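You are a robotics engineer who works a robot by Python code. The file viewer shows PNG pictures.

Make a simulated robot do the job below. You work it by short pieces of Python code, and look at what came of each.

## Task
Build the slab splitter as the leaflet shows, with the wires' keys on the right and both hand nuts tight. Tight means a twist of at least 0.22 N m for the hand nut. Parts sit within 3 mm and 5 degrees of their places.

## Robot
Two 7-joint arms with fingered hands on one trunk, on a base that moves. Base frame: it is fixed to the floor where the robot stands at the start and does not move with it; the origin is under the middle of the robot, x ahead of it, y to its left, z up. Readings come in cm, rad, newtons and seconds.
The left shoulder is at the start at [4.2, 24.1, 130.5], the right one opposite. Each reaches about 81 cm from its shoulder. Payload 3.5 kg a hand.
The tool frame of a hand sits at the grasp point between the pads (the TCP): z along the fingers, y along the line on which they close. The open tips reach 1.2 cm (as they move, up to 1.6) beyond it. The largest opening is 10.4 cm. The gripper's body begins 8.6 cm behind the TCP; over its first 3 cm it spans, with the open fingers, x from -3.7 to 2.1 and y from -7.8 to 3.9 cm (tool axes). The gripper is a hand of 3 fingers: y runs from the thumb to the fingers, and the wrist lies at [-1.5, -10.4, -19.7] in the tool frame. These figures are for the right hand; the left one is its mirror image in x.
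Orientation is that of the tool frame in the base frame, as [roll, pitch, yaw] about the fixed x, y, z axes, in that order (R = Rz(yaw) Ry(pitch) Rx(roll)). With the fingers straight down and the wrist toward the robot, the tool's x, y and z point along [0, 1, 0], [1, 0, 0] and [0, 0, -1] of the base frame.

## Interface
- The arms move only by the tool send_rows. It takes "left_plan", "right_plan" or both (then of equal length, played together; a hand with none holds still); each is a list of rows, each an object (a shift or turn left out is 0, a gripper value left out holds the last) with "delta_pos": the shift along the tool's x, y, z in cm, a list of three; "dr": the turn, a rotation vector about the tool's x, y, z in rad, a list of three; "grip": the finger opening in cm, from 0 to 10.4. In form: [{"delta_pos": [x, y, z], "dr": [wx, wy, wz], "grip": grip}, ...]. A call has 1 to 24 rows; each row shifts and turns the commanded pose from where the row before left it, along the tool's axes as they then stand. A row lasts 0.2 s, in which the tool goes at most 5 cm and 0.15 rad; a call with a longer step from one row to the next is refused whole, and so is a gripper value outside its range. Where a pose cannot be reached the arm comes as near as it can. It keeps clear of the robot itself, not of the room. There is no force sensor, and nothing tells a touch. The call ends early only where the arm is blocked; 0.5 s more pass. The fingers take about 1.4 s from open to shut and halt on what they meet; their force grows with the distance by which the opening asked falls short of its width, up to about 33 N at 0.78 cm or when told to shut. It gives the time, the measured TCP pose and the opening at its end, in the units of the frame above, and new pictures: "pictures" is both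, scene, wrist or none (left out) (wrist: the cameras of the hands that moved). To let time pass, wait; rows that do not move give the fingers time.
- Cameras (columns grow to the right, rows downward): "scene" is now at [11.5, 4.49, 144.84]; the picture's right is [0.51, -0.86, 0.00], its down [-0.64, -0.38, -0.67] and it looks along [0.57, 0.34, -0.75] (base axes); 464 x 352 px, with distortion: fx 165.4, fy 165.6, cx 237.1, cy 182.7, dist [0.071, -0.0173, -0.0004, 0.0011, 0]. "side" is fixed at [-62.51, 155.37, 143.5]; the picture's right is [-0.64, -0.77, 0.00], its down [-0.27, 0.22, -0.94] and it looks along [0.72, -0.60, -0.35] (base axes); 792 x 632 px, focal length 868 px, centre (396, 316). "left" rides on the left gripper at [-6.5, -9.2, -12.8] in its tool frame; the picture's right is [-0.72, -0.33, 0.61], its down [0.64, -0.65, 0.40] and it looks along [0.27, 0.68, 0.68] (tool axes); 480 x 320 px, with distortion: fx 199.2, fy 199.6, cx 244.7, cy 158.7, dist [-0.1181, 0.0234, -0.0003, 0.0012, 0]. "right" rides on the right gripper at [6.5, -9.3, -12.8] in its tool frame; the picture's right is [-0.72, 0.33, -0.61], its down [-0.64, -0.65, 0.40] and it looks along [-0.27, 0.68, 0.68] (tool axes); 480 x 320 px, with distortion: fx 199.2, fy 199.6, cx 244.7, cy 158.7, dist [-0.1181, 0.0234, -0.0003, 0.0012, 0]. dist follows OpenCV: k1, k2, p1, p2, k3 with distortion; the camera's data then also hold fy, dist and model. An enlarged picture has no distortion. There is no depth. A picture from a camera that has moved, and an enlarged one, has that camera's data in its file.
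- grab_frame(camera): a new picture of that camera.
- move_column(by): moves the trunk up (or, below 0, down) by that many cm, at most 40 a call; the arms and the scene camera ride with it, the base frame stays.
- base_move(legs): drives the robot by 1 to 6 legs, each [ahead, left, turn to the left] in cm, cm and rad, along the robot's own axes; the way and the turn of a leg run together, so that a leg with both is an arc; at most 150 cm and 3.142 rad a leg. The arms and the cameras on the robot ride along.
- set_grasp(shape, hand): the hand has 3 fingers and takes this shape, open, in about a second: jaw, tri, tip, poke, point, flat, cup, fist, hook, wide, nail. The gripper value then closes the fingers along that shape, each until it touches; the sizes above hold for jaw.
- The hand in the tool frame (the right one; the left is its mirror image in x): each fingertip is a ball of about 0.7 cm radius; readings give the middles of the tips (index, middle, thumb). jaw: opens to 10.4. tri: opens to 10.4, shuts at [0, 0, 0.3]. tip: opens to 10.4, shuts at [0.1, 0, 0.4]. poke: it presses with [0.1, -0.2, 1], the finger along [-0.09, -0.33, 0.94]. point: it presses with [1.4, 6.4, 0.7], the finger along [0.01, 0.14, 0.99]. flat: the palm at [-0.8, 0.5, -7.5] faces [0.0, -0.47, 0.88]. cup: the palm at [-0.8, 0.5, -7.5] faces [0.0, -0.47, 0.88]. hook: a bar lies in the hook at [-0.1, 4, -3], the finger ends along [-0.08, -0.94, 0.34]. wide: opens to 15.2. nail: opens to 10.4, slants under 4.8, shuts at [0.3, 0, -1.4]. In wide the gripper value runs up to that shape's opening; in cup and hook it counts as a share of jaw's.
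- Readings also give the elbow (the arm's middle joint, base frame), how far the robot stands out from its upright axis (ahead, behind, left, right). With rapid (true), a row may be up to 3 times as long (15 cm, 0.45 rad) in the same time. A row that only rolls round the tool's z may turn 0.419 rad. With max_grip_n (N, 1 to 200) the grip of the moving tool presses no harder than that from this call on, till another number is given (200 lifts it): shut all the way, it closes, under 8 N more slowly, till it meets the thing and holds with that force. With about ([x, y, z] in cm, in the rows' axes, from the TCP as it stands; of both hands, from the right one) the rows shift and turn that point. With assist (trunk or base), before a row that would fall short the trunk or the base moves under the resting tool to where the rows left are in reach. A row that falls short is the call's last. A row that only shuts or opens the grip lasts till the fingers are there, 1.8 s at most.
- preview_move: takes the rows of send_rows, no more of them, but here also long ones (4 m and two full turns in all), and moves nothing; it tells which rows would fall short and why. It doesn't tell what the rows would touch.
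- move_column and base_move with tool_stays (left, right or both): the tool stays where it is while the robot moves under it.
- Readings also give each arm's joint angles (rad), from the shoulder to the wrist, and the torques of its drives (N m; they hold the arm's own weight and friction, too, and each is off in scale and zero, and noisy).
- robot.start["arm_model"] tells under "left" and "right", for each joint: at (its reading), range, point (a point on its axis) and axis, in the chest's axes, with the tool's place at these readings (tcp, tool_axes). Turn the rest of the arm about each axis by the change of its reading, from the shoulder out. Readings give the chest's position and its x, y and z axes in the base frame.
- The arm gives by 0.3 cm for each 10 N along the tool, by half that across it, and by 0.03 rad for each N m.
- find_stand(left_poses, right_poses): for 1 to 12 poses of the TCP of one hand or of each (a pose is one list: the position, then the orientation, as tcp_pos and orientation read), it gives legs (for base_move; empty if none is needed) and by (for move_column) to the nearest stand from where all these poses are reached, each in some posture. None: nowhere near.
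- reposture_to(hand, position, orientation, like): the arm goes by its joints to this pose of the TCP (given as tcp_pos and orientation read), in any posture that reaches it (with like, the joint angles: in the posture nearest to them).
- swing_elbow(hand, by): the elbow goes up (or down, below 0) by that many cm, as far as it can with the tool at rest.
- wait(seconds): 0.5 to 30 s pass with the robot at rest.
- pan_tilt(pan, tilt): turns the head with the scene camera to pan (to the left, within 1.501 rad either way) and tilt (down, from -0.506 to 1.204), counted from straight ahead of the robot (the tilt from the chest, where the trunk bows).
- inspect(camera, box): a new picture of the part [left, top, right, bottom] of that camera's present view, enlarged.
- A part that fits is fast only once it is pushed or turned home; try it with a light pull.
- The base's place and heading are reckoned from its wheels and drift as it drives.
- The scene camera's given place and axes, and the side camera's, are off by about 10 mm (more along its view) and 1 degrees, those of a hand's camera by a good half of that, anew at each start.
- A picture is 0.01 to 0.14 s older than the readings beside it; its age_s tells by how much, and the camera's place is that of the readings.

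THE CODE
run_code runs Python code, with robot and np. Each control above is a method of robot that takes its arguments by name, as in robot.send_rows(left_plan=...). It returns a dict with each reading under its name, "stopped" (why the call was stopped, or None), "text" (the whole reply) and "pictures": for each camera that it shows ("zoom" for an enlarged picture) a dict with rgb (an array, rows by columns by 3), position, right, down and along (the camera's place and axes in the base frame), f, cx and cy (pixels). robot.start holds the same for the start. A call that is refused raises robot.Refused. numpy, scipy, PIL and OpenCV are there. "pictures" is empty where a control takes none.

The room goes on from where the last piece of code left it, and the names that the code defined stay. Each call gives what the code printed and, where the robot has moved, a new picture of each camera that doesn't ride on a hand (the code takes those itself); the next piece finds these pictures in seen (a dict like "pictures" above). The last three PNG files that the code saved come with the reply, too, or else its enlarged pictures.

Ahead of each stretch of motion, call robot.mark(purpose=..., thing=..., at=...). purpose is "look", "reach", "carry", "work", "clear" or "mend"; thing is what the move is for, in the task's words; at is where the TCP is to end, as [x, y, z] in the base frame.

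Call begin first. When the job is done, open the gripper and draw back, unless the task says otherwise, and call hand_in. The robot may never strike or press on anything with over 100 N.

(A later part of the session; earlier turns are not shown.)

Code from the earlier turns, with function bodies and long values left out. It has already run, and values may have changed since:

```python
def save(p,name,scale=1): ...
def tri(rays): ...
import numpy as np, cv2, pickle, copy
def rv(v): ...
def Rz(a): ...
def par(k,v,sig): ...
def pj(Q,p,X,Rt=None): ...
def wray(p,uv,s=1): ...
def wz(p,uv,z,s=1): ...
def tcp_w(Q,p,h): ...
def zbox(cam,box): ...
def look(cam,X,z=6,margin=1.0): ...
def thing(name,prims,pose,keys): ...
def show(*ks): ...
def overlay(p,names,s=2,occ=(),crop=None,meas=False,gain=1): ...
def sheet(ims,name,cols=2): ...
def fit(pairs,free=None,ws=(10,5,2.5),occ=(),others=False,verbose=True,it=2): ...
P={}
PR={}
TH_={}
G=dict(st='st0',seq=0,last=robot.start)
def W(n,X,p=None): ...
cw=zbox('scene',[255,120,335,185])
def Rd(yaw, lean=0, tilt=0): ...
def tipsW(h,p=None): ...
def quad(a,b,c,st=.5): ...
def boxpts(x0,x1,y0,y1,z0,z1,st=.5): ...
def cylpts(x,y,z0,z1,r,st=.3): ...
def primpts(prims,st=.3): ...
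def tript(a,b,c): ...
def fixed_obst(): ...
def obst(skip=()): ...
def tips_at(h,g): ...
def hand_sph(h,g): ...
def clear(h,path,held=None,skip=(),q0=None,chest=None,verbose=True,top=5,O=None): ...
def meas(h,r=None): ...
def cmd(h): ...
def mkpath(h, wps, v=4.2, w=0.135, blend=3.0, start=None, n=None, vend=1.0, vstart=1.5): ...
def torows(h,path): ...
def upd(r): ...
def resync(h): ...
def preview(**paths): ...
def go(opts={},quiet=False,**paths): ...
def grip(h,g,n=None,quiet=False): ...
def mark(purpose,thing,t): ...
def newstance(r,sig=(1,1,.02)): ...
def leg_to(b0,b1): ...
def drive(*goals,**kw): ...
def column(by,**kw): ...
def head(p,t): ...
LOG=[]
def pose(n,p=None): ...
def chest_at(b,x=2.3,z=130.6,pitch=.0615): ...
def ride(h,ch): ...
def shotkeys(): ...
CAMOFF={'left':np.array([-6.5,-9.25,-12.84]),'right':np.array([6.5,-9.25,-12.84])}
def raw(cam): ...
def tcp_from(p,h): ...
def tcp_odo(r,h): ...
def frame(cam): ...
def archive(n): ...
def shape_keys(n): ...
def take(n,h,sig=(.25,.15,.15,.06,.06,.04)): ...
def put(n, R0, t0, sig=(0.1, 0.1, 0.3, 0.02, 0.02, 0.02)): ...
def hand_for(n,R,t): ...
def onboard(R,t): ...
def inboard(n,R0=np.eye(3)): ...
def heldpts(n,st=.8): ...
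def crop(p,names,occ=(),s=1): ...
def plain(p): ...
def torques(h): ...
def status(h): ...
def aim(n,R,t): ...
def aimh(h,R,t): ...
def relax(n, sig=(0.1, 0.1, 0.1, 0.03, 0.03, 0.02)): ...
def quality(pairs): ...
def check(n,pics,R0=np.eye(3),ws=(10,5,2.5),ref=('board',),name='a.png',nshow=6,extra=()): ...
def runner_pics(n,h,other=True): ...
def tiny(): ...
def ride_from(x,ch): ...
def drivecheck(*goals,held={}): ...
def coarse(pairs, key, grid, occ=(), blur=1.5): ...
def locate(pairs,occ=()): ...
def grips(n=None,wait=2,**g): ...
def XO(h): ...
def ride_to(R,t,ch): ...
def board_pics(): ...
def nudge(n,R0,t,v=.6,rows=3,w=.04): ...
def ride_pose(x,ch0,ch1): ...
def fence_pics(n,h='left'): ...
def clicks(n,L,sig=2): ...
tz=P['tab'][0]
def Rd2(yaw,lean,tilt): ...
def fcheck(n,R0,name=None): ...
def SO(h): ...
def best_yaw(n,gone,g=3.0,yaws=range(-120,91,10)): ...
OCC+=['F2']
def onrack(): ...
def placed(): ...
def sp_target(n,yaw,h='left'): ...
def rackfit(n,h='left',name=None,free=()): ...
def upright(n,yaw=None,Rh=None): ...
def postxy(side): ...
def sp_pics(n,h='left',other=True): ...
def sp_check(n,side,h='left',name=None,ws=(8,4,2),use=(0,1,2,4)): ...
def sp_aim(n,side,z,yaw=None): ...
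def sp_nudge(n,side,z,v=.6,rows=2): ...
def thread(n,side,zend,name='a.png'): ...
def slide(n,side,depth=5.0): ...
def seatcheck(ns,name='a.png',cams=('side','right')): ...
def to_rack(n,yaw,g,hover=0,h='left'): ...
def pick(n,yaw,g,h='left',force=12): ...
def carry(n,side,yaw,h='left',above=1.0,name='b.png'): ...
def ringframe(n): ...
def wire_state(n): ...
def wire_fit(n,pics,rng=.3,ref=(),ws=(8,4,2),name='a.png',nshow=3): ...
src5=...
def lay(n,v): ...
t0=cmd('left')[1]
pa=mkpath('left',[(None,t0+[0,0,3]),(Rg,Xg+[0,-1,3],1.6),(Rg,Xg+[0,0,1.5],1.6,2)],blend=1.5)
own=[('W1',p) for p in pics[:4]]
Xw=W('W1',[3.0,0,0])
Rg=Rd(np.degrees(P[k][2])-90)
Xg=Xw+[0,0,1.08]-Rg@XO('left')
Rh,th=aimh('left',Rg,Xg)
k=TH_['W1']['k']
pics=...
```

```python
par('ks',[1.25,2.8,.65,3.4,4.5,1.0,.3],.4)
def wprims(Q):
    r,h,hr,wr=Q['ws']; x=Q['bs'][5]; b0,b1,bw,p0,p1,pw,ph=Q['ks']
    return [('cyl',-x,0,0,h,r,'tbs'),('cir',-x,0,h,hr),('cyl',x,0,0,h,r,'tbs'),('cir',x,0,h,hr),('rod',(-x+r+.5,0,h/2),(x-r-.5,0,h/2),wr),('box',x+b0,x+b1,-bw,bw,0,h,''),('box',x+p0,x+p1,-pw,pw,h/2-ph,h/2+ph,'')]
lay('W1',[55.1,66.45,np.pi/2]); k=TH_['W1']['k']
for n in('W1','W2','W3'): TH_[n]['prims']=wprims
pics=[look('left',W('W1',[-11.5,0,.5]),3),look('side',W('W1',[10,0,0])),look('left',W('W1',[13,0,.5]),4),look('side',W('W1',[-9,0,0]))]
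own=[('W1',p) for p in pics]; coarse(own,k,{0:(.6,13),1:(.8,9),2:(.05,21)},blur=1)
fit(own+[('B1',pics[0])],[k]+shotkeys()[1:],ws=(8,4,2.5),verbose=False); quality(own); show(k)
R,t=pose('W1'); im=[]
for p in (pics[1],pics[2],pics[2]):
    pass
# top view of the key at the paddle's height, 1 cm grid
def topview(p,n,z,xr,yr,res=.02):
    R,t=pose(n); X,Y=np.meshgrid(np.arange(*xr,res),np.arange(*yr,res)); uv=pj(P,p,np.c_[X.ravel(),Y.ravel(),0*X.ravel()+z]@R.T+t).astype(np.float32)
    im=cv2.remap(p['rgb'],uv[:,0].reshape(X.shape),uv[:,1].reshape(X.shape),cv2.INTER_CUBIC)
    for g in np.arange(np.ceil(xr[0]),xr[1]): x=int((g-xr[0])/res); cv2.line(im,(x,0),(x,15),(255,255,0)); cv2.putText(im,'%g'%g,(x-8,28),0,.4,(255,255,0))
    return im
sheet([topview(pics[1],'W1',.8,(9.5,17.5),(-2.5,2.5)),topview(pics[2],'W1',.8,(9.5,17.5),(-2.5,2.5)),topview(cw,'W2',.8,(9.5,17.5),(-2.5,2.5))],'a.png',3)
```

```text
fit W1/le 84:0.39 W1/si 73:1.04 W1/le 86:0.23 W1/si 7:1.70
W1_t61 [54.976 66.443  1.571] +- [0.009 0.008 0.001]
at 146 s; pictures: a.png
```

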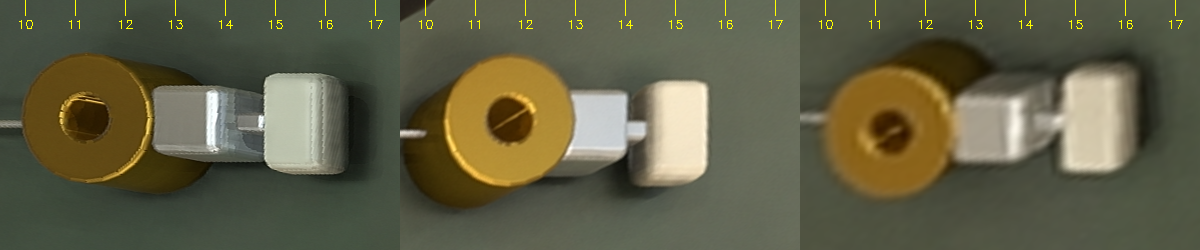

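```python
P['ks'][:]=[1.25,2.6,.65,3.2,4.2,1.0,.3]
coarse([own[1],own[3]],k,{0:(.4,17),1:(.4,9),2:(.03,25)},blur=1); fit([own[1],own[3]],[k],ws=(4,2.5),verbose=False); quality(own)
for kk in shotkeys()[1:]: P[kk][:]=0
coarse([own[0],own[2],('B1',pics[0])],shotkeys()[2],{0:(.4,9),1:(.4,9),2:(.3,7)},blur=1)
fit(own+[('B1',pics[0])],[k]+shotkeys()[1:],ws=(4,2.5),verbose=False); quality(own); show(k,shotkeys()[2])
src5+=r'''
def longpinch(n,h,lean=1.5,z=1.08):
    R,t=pose(n); yaw=np.degrees(np.arctan2(-R[1,0],-R[0,0]))+(-2.7 if h=='left' else 2.7); Rg=Rd(yaw,lean); c=W(n,[11.5,0,0])
    return Rg,c-Rd(yaw)@[.25 if h=='left' else -.25,1.6,0]+[0,0,z]
'''
exec(src5); open('sp.py','w').write(src5)
Rg,Xg=longpinch('W1','left'); t0=cmd('left')[1]; print(Xg)
pa=mkpath('left',[(Rd(-45),t0+[0,5,2],5),(Rg,Xg+[0,0,3],6.6),(Rg,Xg+[0,0,1.5],6.6,2)],blend=1.5); q=clear('left',pa+[(Rg,Xg,6.6)],skip=['W1'])
R_,t_=pose('W1'); held=(primpts(wprims(P),.8)@R_.T+t_-Xg)@Rg
Rl=Rz(np.pi/2)@Rg; Xl=np.array([52.5,50.3,Xg[2]])
pb=mkpath('left',[(None,Xg+[0,0,9]),(Rz(np.pi/4)@Rg,[54,64,97]),(Rl,Xl+[0,1,9]),(None,Xl)],start=(Rg,Xg,5.4)); clear('left',pb,held,q0=q,skip=['W1'],top=7)
clear('right',mkpath('right',[(Rd(20),[58,25,110]),(Rd(0),Xl+[0,0,18]),(None,Xl,6.6)]),skip=['W1'])
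clear('right',[(Rd(90),np.array([60.9,17.9,z]),5.4) for z in(105,98)],skip=['W1'])
tiny()
```

```text
fit W1/le 84:2.43 W1/si 94:0.28 W1/le 86:2.52 W1/si 13:0.24
  fit W1/le 84:0.30 W1/si 94:0.34 W1/le 86:0.25 W1/si 13:0.25
W1_t61 [55.074 66.437  1.57 ] +- [0.005 0.007 0.001]
nleft75 [ 0.193  0.046 -0.001  0.002  0.001 -0.   ] +- [0.027 0.04  0.024 0.001 0.002 0.001]
[54.91  79.548 87.079]
left rows 16 ik err 0.00 limit (0.33, 4) q [ 0.6   1.16 -0.96  1.23  2.05 -1.24 -1.9 ] elbow [ 32.  88. 120.] | [('table', -0.1, 'thumb', 15), ('rack', 4.5, 'middle', 4), ('rackpegs', 6.3, 'middle', 6), ('Wh1', 6.7, 'index', 0), ('table', 6.8, 'palm', 15)]
left rows 18 ik err 0.00 limit (0.03, 4) q [ 0.2   0.65 -1.01  2.2  -0.14 -1.38  1.11] elbow [ 29.  77. 106.] | [('table', -0.1, 'thumb', 17), ('table', 0.0, 'HELD', 17), ('board', 2.5, 'index', 17), ('board', 3.3, 'HELD', 17), ('rack', 3.7, 'HELD', 16), ('B1', 4.5, 'HELD', 15), ('rack', 4.9, 'middle', 17)]
right rows 20 ik err 0.00 limit (0.03, 4) q [ 0.96 -0.2  -1.82  1.47  0.3  -1.6   1.84] elbow [ 46.  22. 112.] | [('table', -0.1, 'index', 19), ('board', 2.2, 'middle', 19), ('rack', 4.7, 'index', 19), ('K2', 5.0, 'middle', 19), ('board', 5.5, 'palm', 19)]
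right rows 2 ik err 0.00 limit (0.66, 4) q [ 1.33  0.98 -1.6   1.78  1.89 -0.9  -0.99] elbow [ 42. -11. 125.] | [('board', 0.8, 'index', 1), ('board', 0.8, 'palm', 1), ('K1', 5.5, 'index', 1), ('R1', 8.0, 'index', 1)]
at 146 s; pictures: a.png
```

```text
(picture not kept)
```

```python
r=preview(left=pa); mark('reach','first wire',Xg); go(left=pa)
pics=[look('left',W('W1',[11.5,0,.5]),3),look('left',W('W1',[-11.5,0,.5]),3),look('side',W('W1',[12,0,0])),look('left',W('B2',[0,0,1]),3)]
own=[('W1',p) for p in pics[:3]]+[(m,pics[3]) for m in('B2','Rd2','N2','Wh1')]; fit(own,shotkeys()[1:],ws=(10,5,2.5),occ=onrack(),verbose=False); quality(own); show(shotkeys()[2])
Rh,th=aimh('left',Rg,Xg); go(left=mkpath('left',[(Rh,th,6.3)],v=.8,n=3)); grips(25,wait=3,left=0); take('W1','left',(.3,.3,.3,.15,.15,.1)); k=TH_['W1']['k']
mark('carry','first wire',th+[0,0,2.5]); go(left=mkpath('left',[(None,th+[0,0,2.5])],v=.8,n=4)); print(G['last']['left_fingertips'])
pics=[look('left',W('W1',[11.5,0,.5]),3),look('side',W('W1',[8,0,0])),look('left',W('W1',[-11.5,0,.5]),3),look('scene',W('W1',[-9,0,0]),5)]
wire_fit('W1',pics,.12,nshow=4);
```

```text
preview: every row is in reach ; left fingertips at the last pose, as now bent (base frame): [[-4.1, 96.0, 88.3], [-2.5, 96.9, 88.3], [-3.7, 96.7, 88.4]]
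  left t=149.0 at [54.85 79.61 88.57] off [-0.06  0.07 -0.01] [-0.007  0.     0.   ] open 6.43 q [ 1.24  1.24 -1.87  1.28  2.44 -1.07 -2.04]
  fit W1/le 71:0.32 W1/le 99:0.20 W1/si 40:0.41 B2/le 71:0.29 Rd2/le 68:0.22
nleft76 [ 0.117  0.087  0.107  0.002 -0.001 -0.001] +- [0.023 0.015 0.029 0.001 0.001 0.001]
  left t=150.0 at [54.93 79.5  87.23] off [0.09 0.13 0.24] [ 0.003 -0.003  0.001] open 6.21 q [ 1.26  1.2  -1.95  1.25  2.48 -1.03 -2.08]
  grip left 3.62 [[-0.58, 2.42, 0.45], [1.21, 2.41, 0.29], [0.02, -2.91, 0.3]] None
  left t=153.3 at [54.87 79.45 89.58] off [0.03 0.08 0.08] [ 0.002 -0.003  0.001] open 0.61 q [ 1.32  1.25 -1.93  1.33  2.43 -1.06 -2.01]
[[-0.56, 1.09, 0.39], [1.13, 0.93, 0.42], [0.04, -1.01, 0.27]]
  fit W1/le 2:0.35 W1/le 50:0.46 W1/sc 35:0.82
  W1 plain [54.24 54.97 88.36] keyed [54.95 77.96 88.1 ] pitch -0.6 roll -0.7 yaw 88.2 k [-0.055  0.03  -0.014 -0.002  0.012  0.028]
at 153 s; pictures: scene, side, a.png
```

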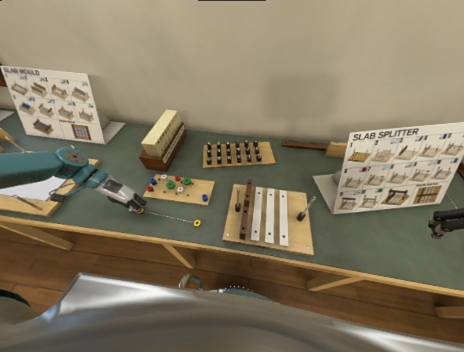

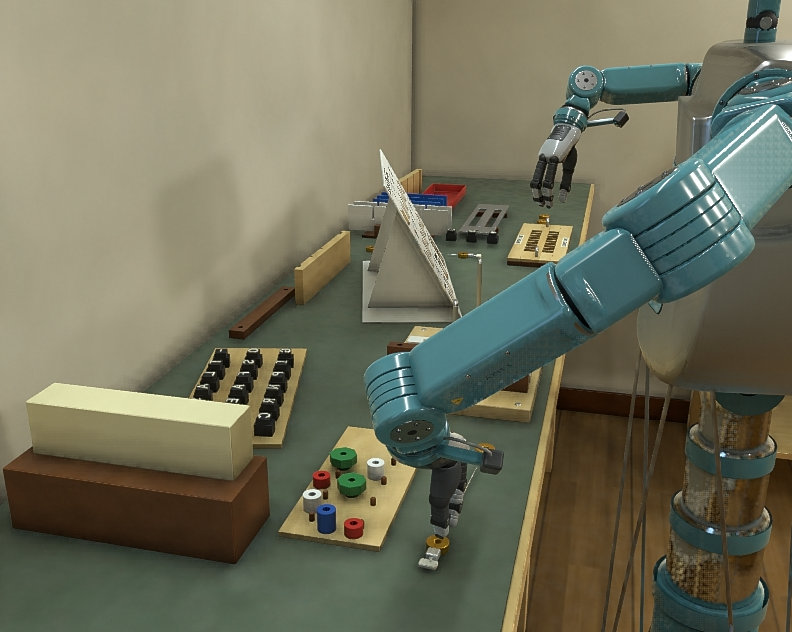

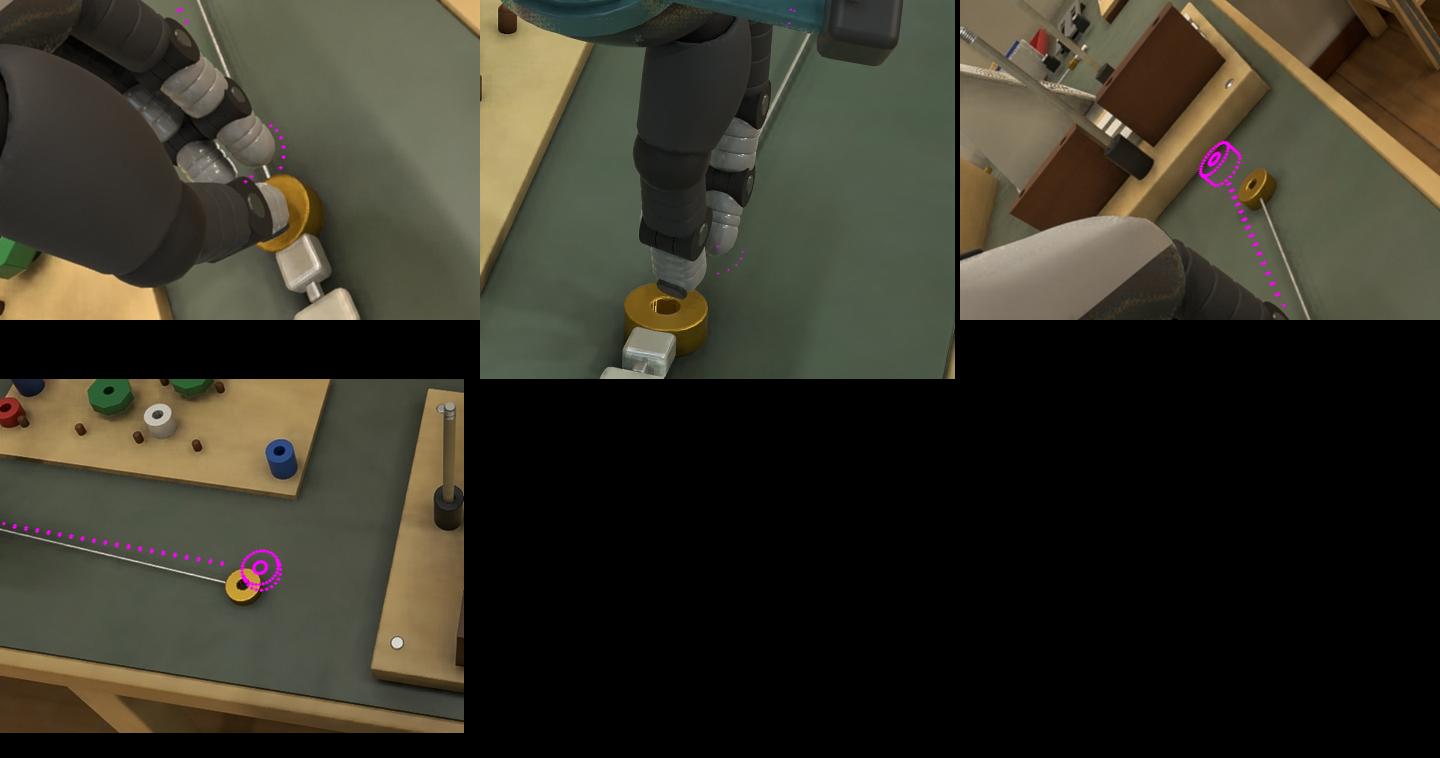

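```python
lay('W1',[54.3,67.4,np.radians(85)]); k=TH_['W1']['k']
X=wz(pics[3],(242,206),tz+1); Y=wz(pics[1],(185,306),tz+1,.6); print(X,Y); P[k][:]=[*(X+Y)[:2]/2,np.arctan2(*(Y-X)[[1,0]])]; PR[k][0][:]=P[k]
own=[('W1',p) for p in pics]; fit(own,[k],ws=(8,4,2.5),verbose=False); quality(own); A,Kp=wire_state('W1')
phi0=np.degrees(P[k][2])-180; OFFY=-58
def ringpose(c,yaw,h,z=1.13): R=Rd(yaw); return R,np.r_[c[:2],P['tab'][0]+z]-R@[.25 if h=='left' else -.25,.1,0]
def swing(keys,lift=.8,n=10):
    out=[]
    from scipy.interpolate import PchipInterpolator as PI
    keys=np.array(keys,float); f=PI(-keys[:,0],keys[:,1:])
    for ph in np.linspace(keys[0,0],keys[-1,0],n+1)[1:]:
        Kc=f(-ph); Pc=Kc+23*np.array([np.cos(np.radians(ph)),np.sin(np.radians(ph))]); out.append(ringpose(Pc,ph+180+OFFY,'left',1.13+lift))
    return out
Rg,Xg=ringpose(A,phi0+180+OFFY,'left'); t0=cmd('left')[1]
pa=mkpath('left',[(Rd(-40),[54,68,92],3),(Rg,Xg+[0,1,3.5],3.5),(Rg,Xg+[0,0,2],3.5,2)],blend=1.5); q=clear('left',pa,skip=['W1'])
R_,t_=pose('W1'); held=(primpts(wprims(P),.8)@R_.T+t_-Xg)@Rg
sw=swing([(phi0,Kp[0],Kp[1]),(-135,56,82),(-180,56,82),(-225,55,72),(-270,54,63)])
pb=mkpath('left',[(None,Xg+[0,0,.8])]+sw,start=(Rg,Xg,1.8),blend=1); clear('left',pb,held,q0=q,skip=['W1'])
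r=robot.preview_move(left_plan=torows('left',[pa[5],pa[10],pa[-1]]+sw_ if (sw_:=[(*x,3.5) for x in sw]) else [])); print(r['text'][:700]); tiny()
```

```text
[53.636 56.551 86.999] [55.741 79.579 86.999]
  fit W1/le 41:1.35 W1/si 78:0.48 W1/le 100:0.66 W1/sc 114:0.58
  W1 plain [53.7  56.61 86.  ] keyed [55.73 79.52 86.  ] pitch 0.0 roll 0.0 yaw 84.9 k [54.713 68.066  1.482]
left rows 18 ik err 0.00 limit (0.17, 4) q [ 0.4   0.72 -1.13  2.24 -0.04 -1.74  1.61] elbow [ 33.  79. 108.] | [('table', 2.0, 'index', 17), ('rack', 4.7, 'index', 17), ('B1', 4.9, 'index', 17), ('rackpegs', 7.4, 'middle', 11), ('Rd2', 7.9, 'middle', 0)]
left rows 25 ik err 25.84 limit (0.02, 1) q [-1.13  2.55 -0.29  1.04 -2.84 -1.28  2.92] elbow [ 47.  79. 137.] | [('table', 0.8, 'HELD', 24), ('table', 0.8, 'index', 24), ('rack', 1.2, 'HELD', 10), ('Rd2', 3.9, 'HELD', 13), ('rackpegs', 4.2, 'HELD', 13)]
every row is in reach
left fingertips at the last pose, as now bent (base frame): [[-9.3, 100.5, 87.6], [-7.7, 100.0, 87.6], [-8.0, 102.3, 87.7]]
at 153 s; pictures: scene, side, a.png
```

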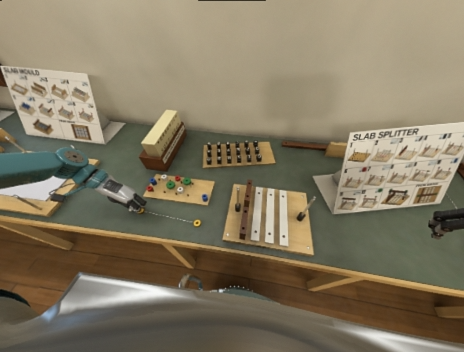

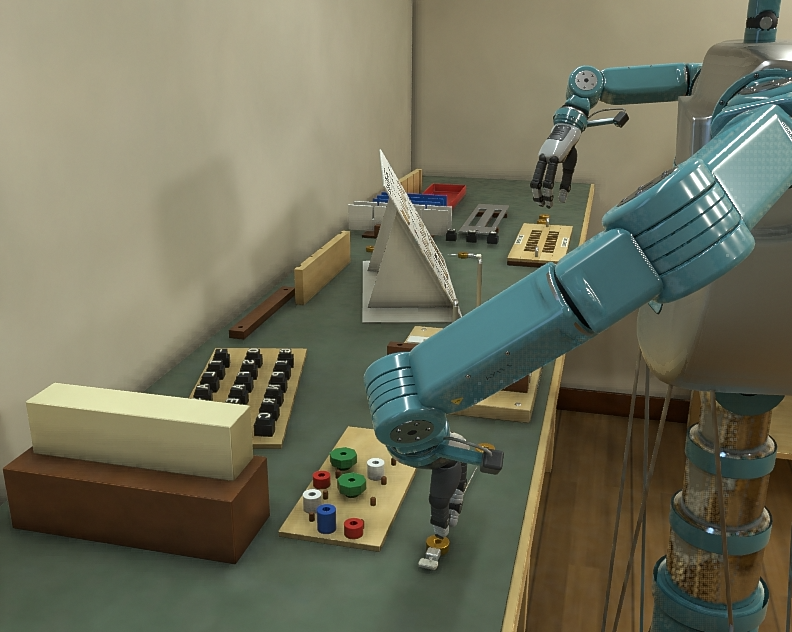

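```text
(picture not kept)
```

```python
mark('reach','first wire',Xg); go(left=pa)
pics=[look('left',W('W1',[-11.5,0,.5]),3),look('side',W('W1',[-9,0,0])),look('side',W('W1',[10,0,0]))]
own=[('W1',p) for p in pics]; fit(own[1:],[k],ws=(6,3,2),verbose=False); fit(own+[('B1',pics[0]),('board',pics[0])],[k]+shotkeys()[1:],ws=(10,5,2.5),occ=OCC,verbose=False); quality(own); A,Kp=wire_state('W1')
phi0=np.degrees(P[k][2])-180; Rg,Xg=ringpose(A,phi0+180+OFFY,'left'); Rh,th=aimh('left',Rg,Xg)
go(left=mkpath('left',[(Rh,th,3.2)],v=1,n=3)); grips(20,wait=3,left=0); take('W1','left',(.3,.3,.3,.15,.15,.15))
sw=swing([(phi0,Kp[0],Kp[1]),(-135,55.8,82),(-180,55.5,82),(-225,54.5,72),(-270,54,63)])
pb=mkpath('left',[(None,cmd('left')[1]+[0,0,.9])]+sw,blend=1,v=3.5,w=.12); print(len(pb))
h_=len(pb)//2; r=preview(left=pb[:h_]); r=preview(left=pb); tiny()
```

```text
left t=157.4 at [53.71 56.59 89.25] off [-0.01  0.24  0.12] [ 0.002 -0.001  0.004] open 3.45 q [ 0.91  0.78 -1.7   2.24  0.19 -1.71  2.02]
  fit W1/le 62:0.40 W1/si 107:0.28 W1/si 93:0.38
  W1 plain [53.87 56.62 86.  ] keyed [55.73 79.55 86.  ] pitch 0.0 roll 0.0 yaw 85.4 k [54.804 68.085  1.49 ]
  left t=158.4 at [53.85 56.29 87.18] off [0.08 0.19 0.29] [ 0.006 -0.006  0.   ] open 3.33 q [ 0.9   0.76 -1.74  2.17  0.16 -1.67  2.05]
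  grip left 1.69 [[-0.59, 1.33, 0.48], [1.12, 1.41, 0.37], [-0.02, -1.93, 0.34]] None
28
preview: every row is in reach ; left fingertips at the last pose, as now bent (base frame): [[-22.8, 84.4, 87.6], [-22.0, 85.9, 87.6], [-25.4, 86.2, 87.7]]
preview: every row is in reach ; left fingertips at the last pose, as now bent (base frame): [[-9.4, 100.3, 87.5], [-7.9, 99.6, 87.5], [-7.7, 102.9, 87.6]]
at 160 s; pictures: scene, side, a.png
```

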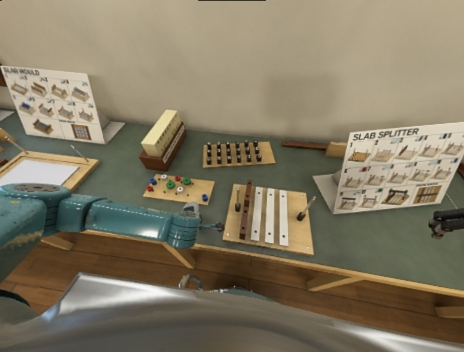

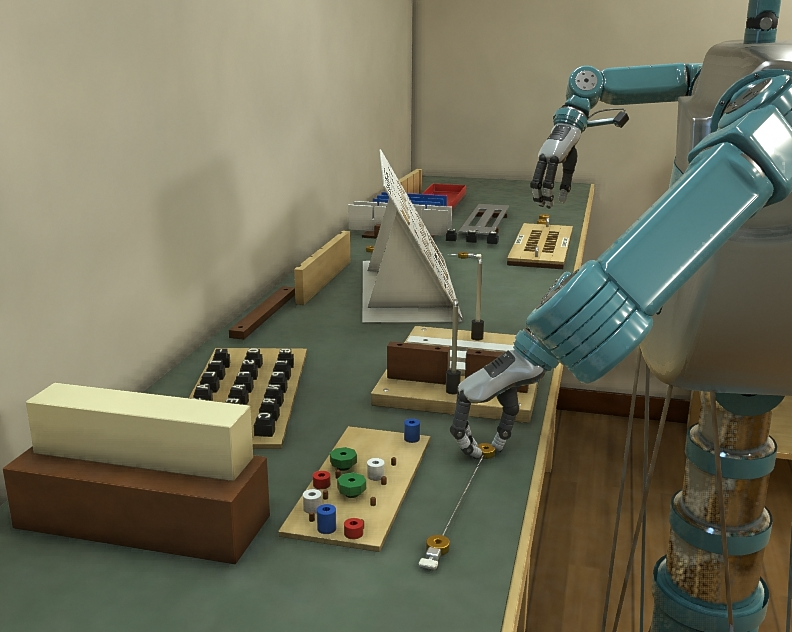

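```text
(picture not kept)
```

```python
sw=swing([(phi0,Kp[0],Kp[1]),(-135,56,81),(-180,56.3,80),(-225,56,76),(-270,54,63)],n=18)
pb1=mkpath('left',[(None,cmd('left')[1]+[0,0,1.0])]+sw[:4],blend=1,v=3,w=.1); pb2=mkpath('left',sw[4:],start=pb1[-1],blend=1,v=3.5,w=.12); print(len(pb1),len(pb2))
r=preview(left=pb1+pb2)
if 'every row is in reach' in r['text']:
    mark('carry','first wire',sw[-1][1]); go(left=pb1); print(G['last']['left_fingertips'])
    pics=[look('left',W('W1',[-11.5,0,.5]),4),look('side',W('W1',[10,0,0])),look('side',W('W1',[-9,0,0]))]
    wire_fit('W1',pics[:2],.15);
```

```text
9 22
preview: every row is in reach ; left fingertips at the last pose, as now bent (base frame): [[-9.4, 100.3, 87.5], [-7.9, 99.5, 87.5], [-7.7, 102.9, 87.6]]
  left t=162.1 at [40.   64.14 88.03] off [0.02 0.02 0.11] [-0.001 -0.    -0.001] open 0.0 q [ 0.83  1.4  -2.11  2.46 -0.48 -1.    1.73]
[[-0.59, 0.68, 0.48], [1.14, 0.6, 0.41], [0.01, -0.8, 0.28]]
  fit W1/le 4:0.62 W1/si 23:0.96
  W1 plain [40.13 64.59 86.92] keyed [55.14 82.02 86.42] pitch -1.2 roll 3.6 yaw 49.3 k [ 0.024  0.006  0.013  0.062  0.013 -0.048]
at 162 s; pictures: scene, side, a.png
```

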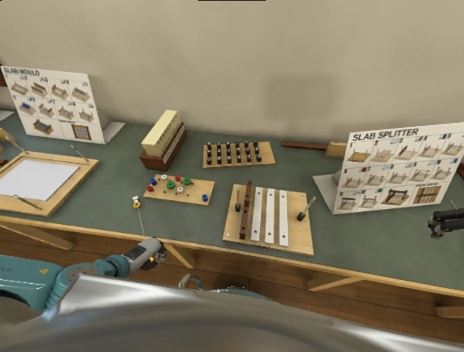

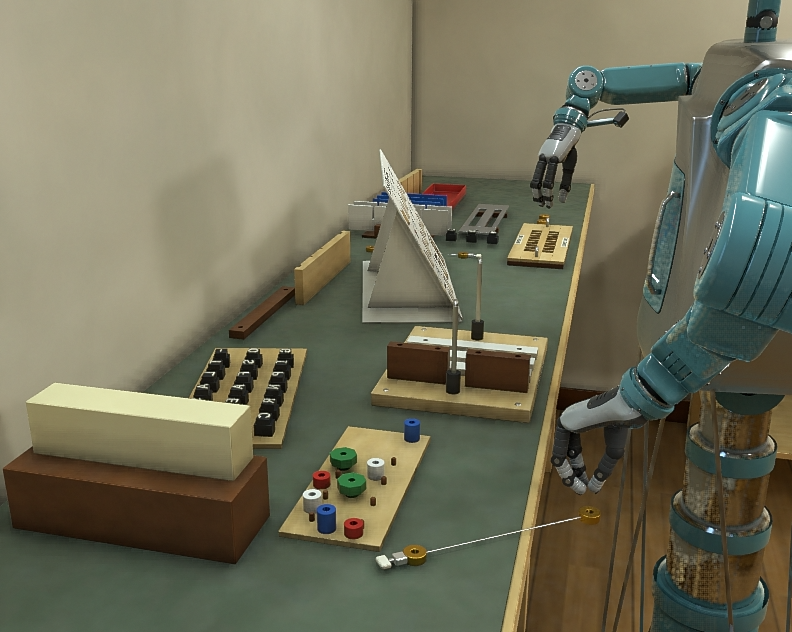

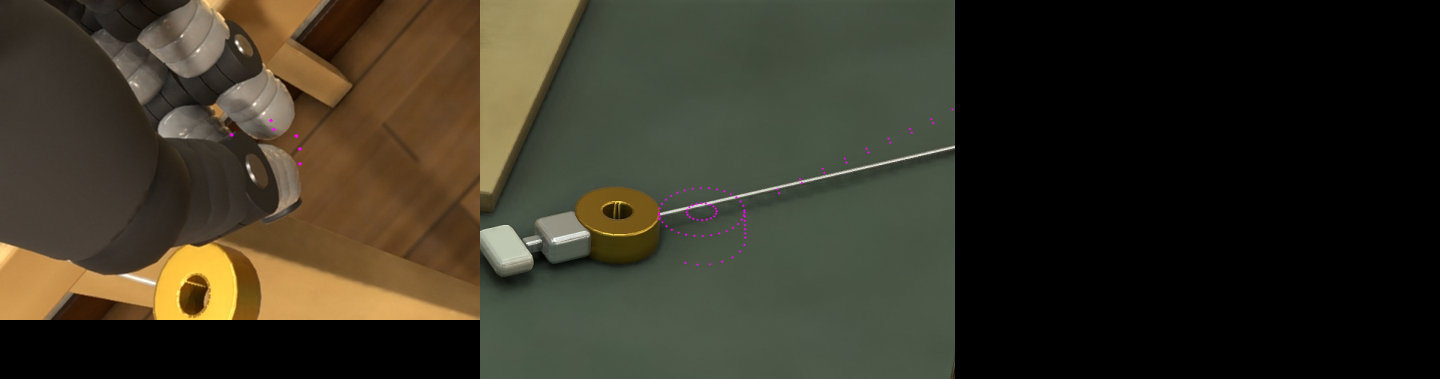

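```python
f=frame('side'); X=wz(f,(590,513),tz+1); Y=wz(f,(414,551),tz+1); print(X,Y,np.linalg.norm(X-Y))
lay('W1',[*(X+Y)[:2]/2,np.arctan2(*(Y-X)[[1,0]])]); k=TH_['W1']['k']
pics=[look('side',W('W1',[-9,0,0])),look('side',W('W1',[10,0,0])),look('scene',W('W1',[5,0,0]),5),look('left',W('W1',[-11.5,0,.5]),3)]
own=[('W1',p) for p in pics]; fit(own[:2],[k],ws=(12,6,3),verbose=False); fit(own,[k]+shotkeys()[1:],ws=(10,5,2.5),verbose=False); quality(own); A,Kp=wire_state('W1')
print('edge',wz(f,(522,531),tz),wz(f,(530,533),tz))
sheet([crop(p,['W1']) for p in pics],'a.png',2)
```

```text
[39.427 69.562 86.999] [57.819 82.045 86.999] 22.228087394525495
  fit W1/si 46:0.86 W1/si 42:0.73 W1/sc 76:1.28 W1/le 22:1.03
  W1 plain [39.24 69.12 86.  ] keyed [58.15 82.21 86.  ] pitch 0.0 roll 0.0 yaw 34.7 k [48.696 75.663  0.605]
edge [46.896 73.752 85.999] [45.958 73.928 85.999]
at 162 s; pictures: a.png
```

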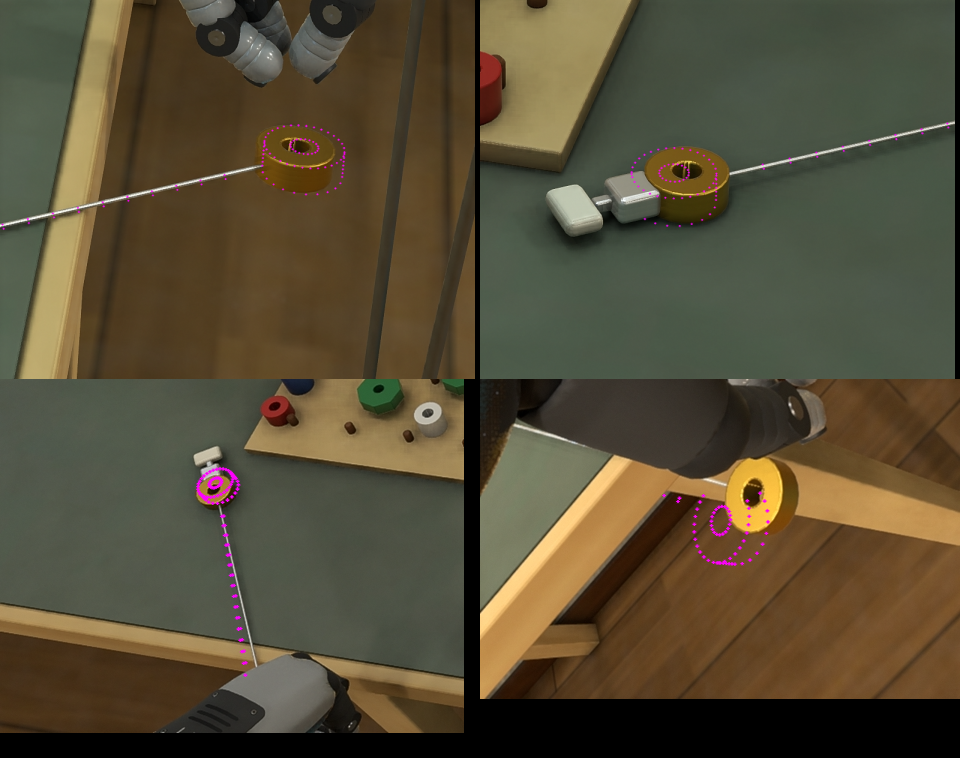

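```python
src5+=r'''
def free6(n,A,Bk,sig=(1,1,1,.1,.1,.1),roll=0):
    pr=TH_[n]['prims']; sk=shape_keys(n); archive(n); k='%s_f%d'%(n,len(TH_)); par(k,np.zeros(6),sig); x=np.array(Bk,float)-A; x/=np.linalg.norm(x); y=np.cross([0,0,1.],x); y/=np.linalg.norm(y); R0=np.c_[x,y,np.cross(x,y)]@rv([roll,0,0]); t0=(np.array(A)+Bk)/2
    thing(n,pr,lambda Q,p:(R0@rv(Q[k][3:]),t0+Q[k][:3]),[k]+sk); TH_[n]['k']=k
'''
exec(src5); open('sp.py','w').write(src5)
for kk in shotkeys()[1:]: P[kk][:]=0
X,e=tri([wray(pics[0],(295,144),.6),wray(pics[3],(273,113))]); Y=wz(pics[1],(206,170),tz+1,.6); print(X,e,Y,np.linalg.norm(X-Y))
free6('W1',X-[0,0,1],Y-[0,0,1]); k=TH_['W1']['k']; own=[('W1',p) for p in pics]
fit(own,[k]+shotkeys()[1:],ws=(10,5,2.5),verbose=False); quality(own); A,Kp=wire_state('W1')
def endpinch(n,h,lean=0,dz=0):
    # plain ring, the two fingers on either side of the wire, tips at the ring's mid height
    R,t=pose(n); x=R[:,0]; yv=x; z=-R[:,2]; Rh=np.c_[np.cross(yv,z),yv,z]@rv([-np.radians(lean),0,0]); c=W(n,[-11.5,0,.5+dz])
    return Rh,c-Rh@[.25 if h=='left' else -.25,.1,.35]
Rg,Xg=endpinch('W1','left',-5); print(Xg,Rg[:,1])
for b in [(20,37,0),(13,37,0),(10,40,0),(12,36,-10)]:
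    print(b,end=' '); clear('left',[(Rg,Xg,3.4)],chest=chest_at(b),q0=[.9,.76,-1.74,2.17,.16,-1.67,2.05],skip=['W1'],top=2)
pa=mkpath('left',[(Rg,Xg+[0,0,2.2],3.5),(Rg,Xg,3.5,1.5)],blend=1); r=preview(left=pa); tiny()
```

```text
[39.483 67.953 86.279] [0.04, 0.04] [57.809 82.013 86.999] 23.10892459069317
  fit W1/si 95:0.43 W1/si 83:0.36 W1/sc 104:0.16 W1/le 46:0.46
  W1 plain [39.52 68.04 85.32] keyed [57.82 81.96 85.96] pitch 1.6 roll 0.1 yaw 37.3 k [ 0.027  0.018  0.001  0.001  0.003 -0.004]
[39.602 67.784 86.171] [ 0.794  0.604 -0.059]
(20, 37, 0) left rows 1 ik err 0.00 limit (0.06, 4) q [ 0.53  1.22 -1.78  2.45 -0.17 -1.58  2.27] elbow [ 30.  88. 119.] | []
(13, 37, 0) left rows 1 ik err 0.00 limit (0.17, 4) q [ 0.7   1.18 -1.69  2.34  0.05 -1.51  2.16] elbow [ 25.  88. 119.] | []
(10, 40, 0) left rows 1 ik err 0.00 limit (0.23, 4) q [ 0.75  1.05 -1.65  2.28  0.14 -1.58  2.13] elbow [ 25.  89. 117.] | []
(12, 36, -10) left rows 1 ik err 0.00 limit (0.12, 4) q [ 0.59  1.35 -1.72  2.39 -0.02 -1.46  2.35] elbow [ 30.  87. 122.] | []
preview: every row is in reach ; left fingertips at the last pose, as now bent (base frame): [[-8.2, 78.3, 85.7], [-9.8, 78.7, 85.8], [-9.2, 77.1, 86.0]]
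at 162 s; pictures: scene, side, a.png
```

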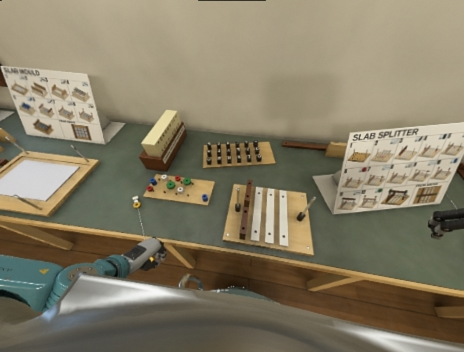

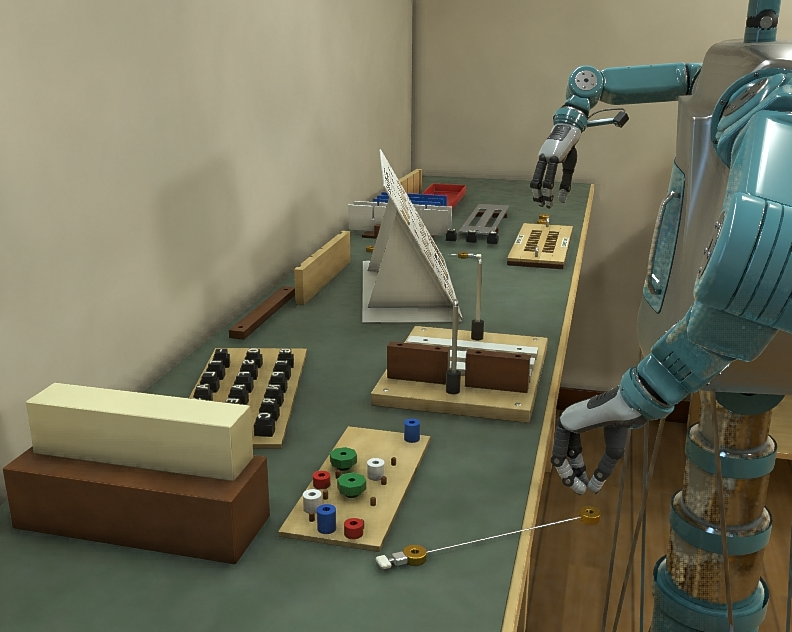

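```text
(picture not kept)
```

```python
Rg,Xg=endpinch('W1','left',-3)
pa=mkpath('left',[(Rg,Xg+[0,0,2.4],3.5),(Rg,Xg+[0,0,1.5],3.5,1.5)],blend=1); mark('mend','first wire',Xg); go(left=pa)
def wpics(): return [look('left',W('W1',[-11.5,0,.5]),4),look('side',W('W1',[-9,0,0])),look('side',W('W1',[10,0,0])),look('scene',W('W1',[5,0,0]),5)]
pics=wpics(); own=[('W1',p) for p in pics]; tp_=[('tipsleft',pics[1])]
fit(own+tp_,shotkeys()[1:],ws=(10,5,2.5),verbose=False); quality(own+tp_); show(shotkeys()[2])
Rh,th=aimh('left',Rg,Xg); go(left=mkpath('left',[(Rh,th+[0,0,1.0]),(Rh,th)],v=.5,blend=0))
free6('W1',W('W1',[-11.5,0,0]),W('W1',[11.5,0,0]),(.2,.2,.2,.03,.03,.03)); k=TH_['W1']['k']
pics=wpics(); own=[('W1',p) for p in pics]; tp_=[('tipsleft',pics[1])]
fit(own+tp_,shotkeys()[1:]+[k],ws=(10,5,2.5),verbose=False); quality(own+tp_); wire_state('W1')
R,t=pose('W1'); print('tips from the ring',(tipsW('left')-W('W1',[-11.5,0,0]))@R)
sheet([crop(p,['W1']) for p in pics[:2]],'a.png',2)
```

```text
left t=164.2 at [39.87 67.52 88.34] off [ 0.28 -0.26  0.68] [ 0.004 -0.003 -0.093] open 3.44 q [ 0.75  1.24 -2.01  2.51 -0.22 -1.59  2.25]
  fit W1/le 56:0.88 W1/si 90:0.43 W1/si 84:0.39 W1/sc 103:0.18 tipsleft/si 49:1.08
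nleft84 [ 0.009  0.116 -0.052  0.001 -0.001 -0.   ] +- [0.031 0.032 0.026 0.002 0.002 0.002]
  left t=165.6 at [39.36 67.77 86.19] off [ 0.07 -0.14  0.66] [-0.003 -0.003 -0.095] open 3.42 q [ 0.7   1.18 -1.98  2.43 -0.19 -1.61  2.35]
  fit W1/le 51:0.80 W1/si 84:0.44 W1/si 84:0.39 W1/sc 104:0.16 tipsleft/si 44:0.87
  W1 plain [39.53 68.08 85.34] keyed [57.81 82.02 86.01] pitch 1.7 roll -0.1 yaw 37.3 k [-0.004  0.051  0.035 -0.001 -0.001  0.001]
tips from the ring [[ 2.18  -0.844  0.396]
 [ 2.275  0.896  0.384]
 [-2.731 -0.169  0.819]]
at 166 s; pictures: scene, side, a.png
```

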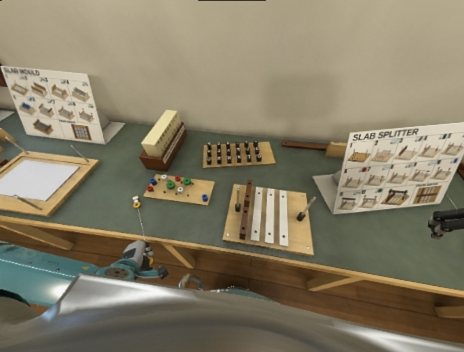

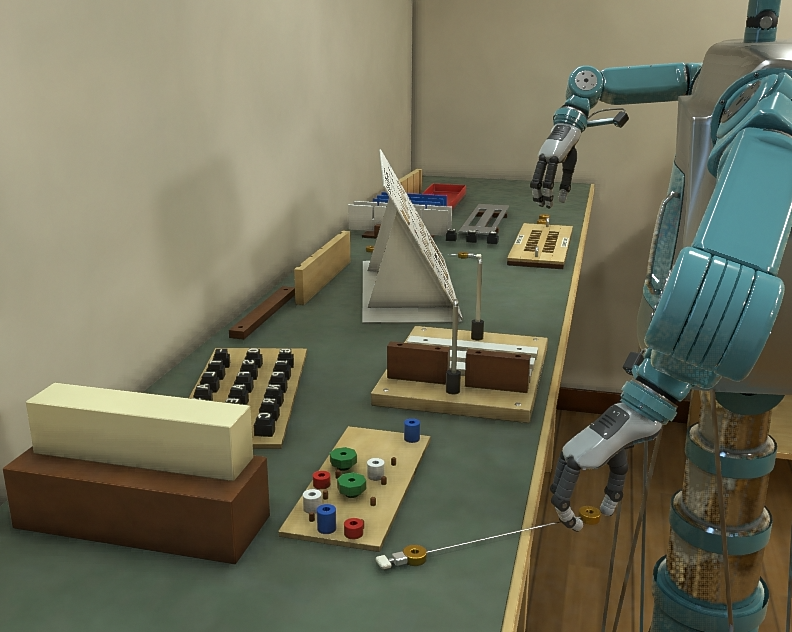

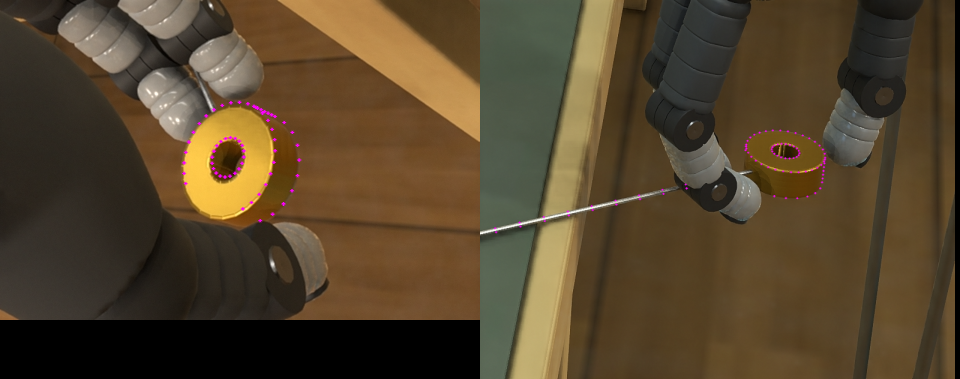

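```python
for r in LOG[-5:]: print(r['time_s'],r['left_joint torques'],r['left_joint angles'],r['stopped'])
print(LOG[-2]['text'][-300:])
R,t=tcp_w(P,frame('left'),'left'); print('camera at',R@CAMOFF['left']+t)
save(overlay(zbox('side',[560,300,760,460]),[],1),'a.png')
```

```text
158.4 [6.03, 0.98, 2.24, 2.26, -0.23, 0.44, -0.02] [0.902, 0.757, -1.735, 2.173, 0.162, -1.669, 2.049] None
159.7 [5.17, 1.56, 1.11, 2.09, 0.19, 0.26, -0.12] [0.902, 0.757, -1.731, 2.171, 0.164, -1.667, 2.051] None
162.1 [2.87, 4.72, 1.01, 4.0, -0.5, -0.03, -0.01] [0.831, 1.4, -2.108, 2.463, -0.483, -0.997, 1.726] None
164.2 [3.41, 4.63, 0.57, 3.83, -0.49, -0.34, -0.05] [0.752, 1.241, -2.011, 2.508, -0.218, -1.593, 2.251] None
165.6 [2.73, 4.89, 0.7, 3.34, -0.47, -0.22, 0.01] [0.703, 1.183, -1.984, 2.431, -0.187, -1.611, 2.353] None
of: [1.222, -0.873]
trunk travel left (down, up): [-40.3, 35.1]
robot x, y, heading: [-6.45, 41.12, 0.647]
stands out: [35.4, 24.0, 58.1, 60.5]
chest position: [-4.7, 42.42, 130.9]
chest axes: [[0.8001, 0.5968, -0.0599], [-0.5979, 0.8016, 0.0], [0.048, 0.0358, 0.9982]]
head pan, tilt: [0.152, 0.918]
camera at [36.271 57.28  99.373]
at 166 s; pictures: a.png
```

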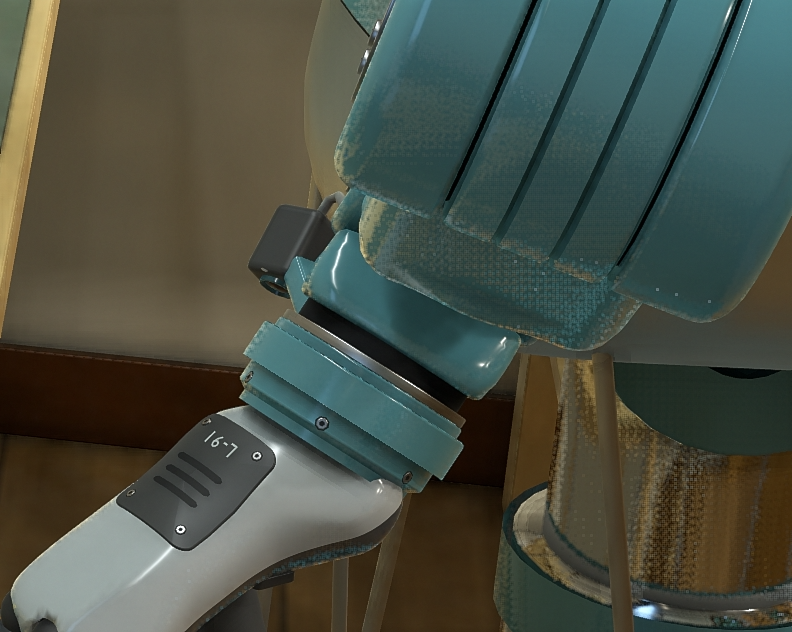

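```python
resync('left'); Rc,tc=cmd('left'); go(left=[(Rc,tc+[.1,.08,-.12],3.0)],quiet=True); grips(25,wait=3,left=0); take('W1','left',(.3,.3,.3,.15,.15,.15))
pics=wpics(); wire_fit('W1',pics,.15,name=None); R,t=pose('W1'); print('tips',(tipsW('left')-W('W1',[-11.5,0,0]))@R)
if G['last']['left_opening']>1.3:
    mark('carry','first wire',tc+[1,1,2.5]); go(left=mkpath('left',[(None,cmd('left')[1]+[1,.8,2.5])],v=.9,n=4)); relax('W1',(.2,.2,.2,.15,.15,.1))
    pics=wpics(); wire_fit('W1',pics,.2); R,t=pose('W1'); print('tips',(tipsW('left')-W('W1',[-11.5,0,0]))@R)
```

```text
grip left 1.5 [[-0.53, 1.32, 0.37], [1.19, 1.53, 0.43], [-0.17, -1.64, 0.29]] None
  fit W1/le 20:0.75 W1/si 50:0.90 W1/si 84:0.37 W1/sc 102:0.83
  W1 plain [39.47 68.09 85.32] keyed [57.88 81.86 86.09] pitch 1.9 roll -2.1 yaw 36.8 k [ 0.062 -0.044  0.02  -0.004 -0.034  0.011]
tips [[ 0.995 -0.81   0.177]
 [ 1.19   0.913  0.163]
 [-1.956 -0.479  0.45 ]]
  left t=169.3 at [40.46 68.52 88.49] off [ 0.01 -0.13 -0.08] [0.002 0.002 0.   ] open 1.3 q [ 0.75  1.26 -1.95  2.5  -0.13 -1.59  2.29]
  fit W1/le 4:0.81 W1/si 21:0.94 W1/si 46:0.60 W1/sc 92:0.63
  W1 plain [40.48 69.02 87.84] keyed [59.86 81.29 86.12] pitch -4.3 roll 3.8 yaw 32.4 k [0.058 0.032 0.001 0.101 0.109 0.077]
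tips [[ 0.174 -0.835  0.645]
 [ 1.421  1.085  0.134]
 [-1.406 -0.397  0.493]]
at 169 s; pictures: scene, side, a.png
```

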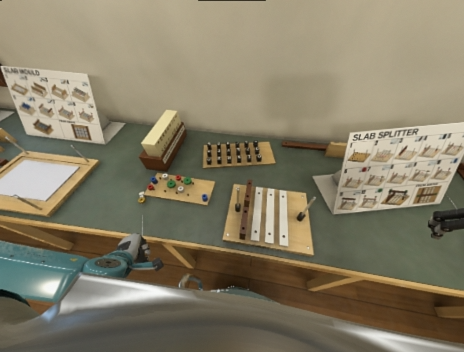

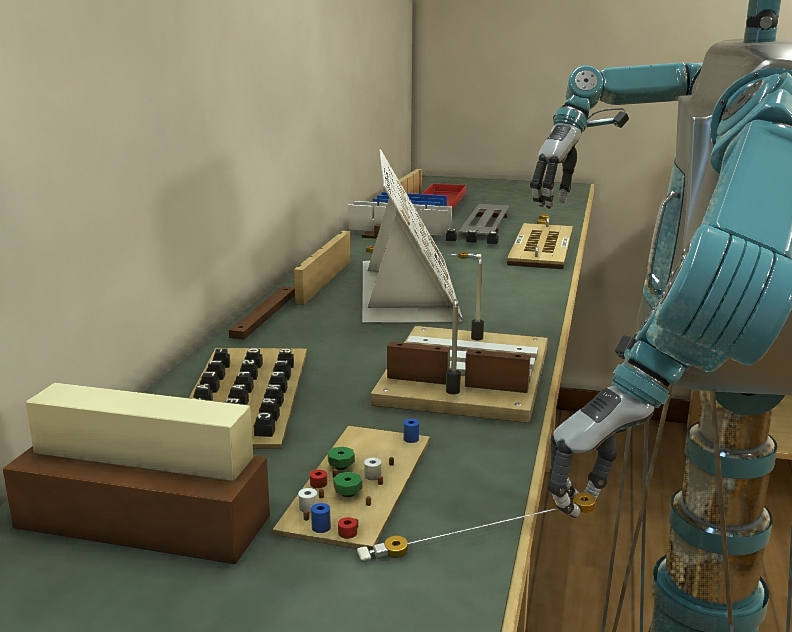

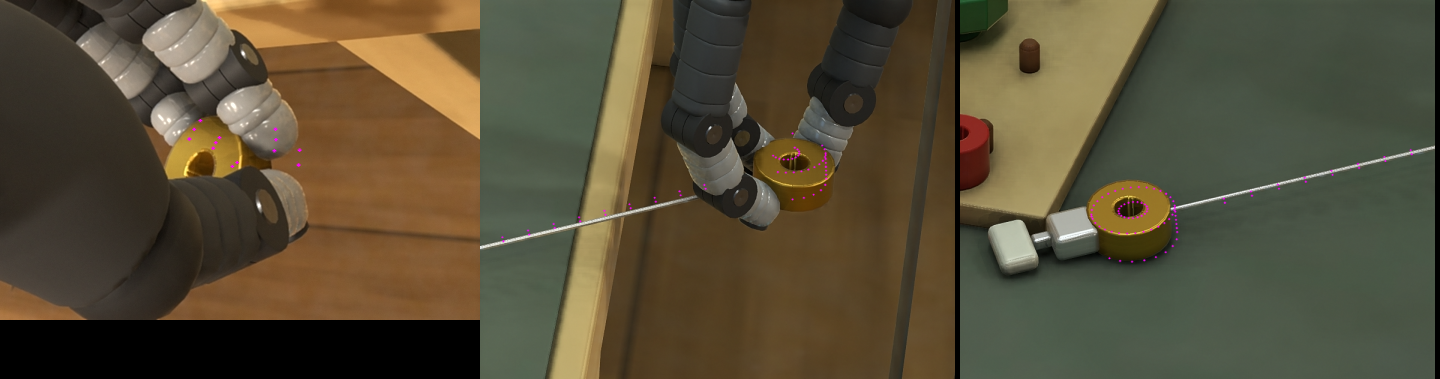

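```python
X,e=tri([wray(pics[1],(314,161),.6),wray(pics[0],(200,167))]); Y=wz(pics[2],(171,207),tz+1.1,.6); print(X,e,Y,np.linalg.norm(X-Y))
Rw,tw=tcp_w(P,frame('left'),'left'); print('ring top in tool',(X-tw)@Rw,'tips',G['last']['left_fingertips'])
k=TH_['W1']['k']; PR[k][1][:]=[1,1,1,.3,.3,.3]
clicks('W1',[(pics[1],[-11.5,0,1],(314,161),.6),(pics[0],[-11.5,0,1],(200,167),1),(pics[2],[11.5,0,1],(171,207),.6)])
wire_fit('W1',pics,0,ws=(6,3,2),name=None); R,t=pose('W1'); print('tips',(tipsW('left')-W('W1',[-11.5,0,0]))@R)
p6=look('left',X,5); p7=look('side',X); uv=pj(P,p7,X)[0].astype(int)
sheet([overlay(p6,['W1'],1.5),overlay(p7,['W1'],2)[2*uv[1]-280:2*uv[1]+200,2*uv[0]-400:2*uv[0]+300]],'a.png',2)
```

```text
[40.204 69.656 88.912] [0.06, 0.06] [60.036 81.155 87.099] 22.99641502985432
ring top in tool [ 1.057  0.465 -0.44 ] tips [[-0.51, 0.46, 0.06], [1.33, 1.85, 0.49], [0.07, -1.08, 0.11]]
  click resid 3.2
  fit W1/le 8:0.96 W1/si 66:0.43 W1/si 71:0.53 W1/sc 104:1.00
  W1 plain [40.22 69.57 87.93] keyed [60.02 81.15 86.19] pitch -4.3 roll -4.0 yaw 30.3 k [ 0.749  0.155 -0.131  0.109 -0.024  0.113]
tips [[ 0.158 -1.504  0.397]
 [ 1.337  0.509  0.15 ]
 [-1.436 -1.105  0.3  ]]
at 169 s; pictures: a.png
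```

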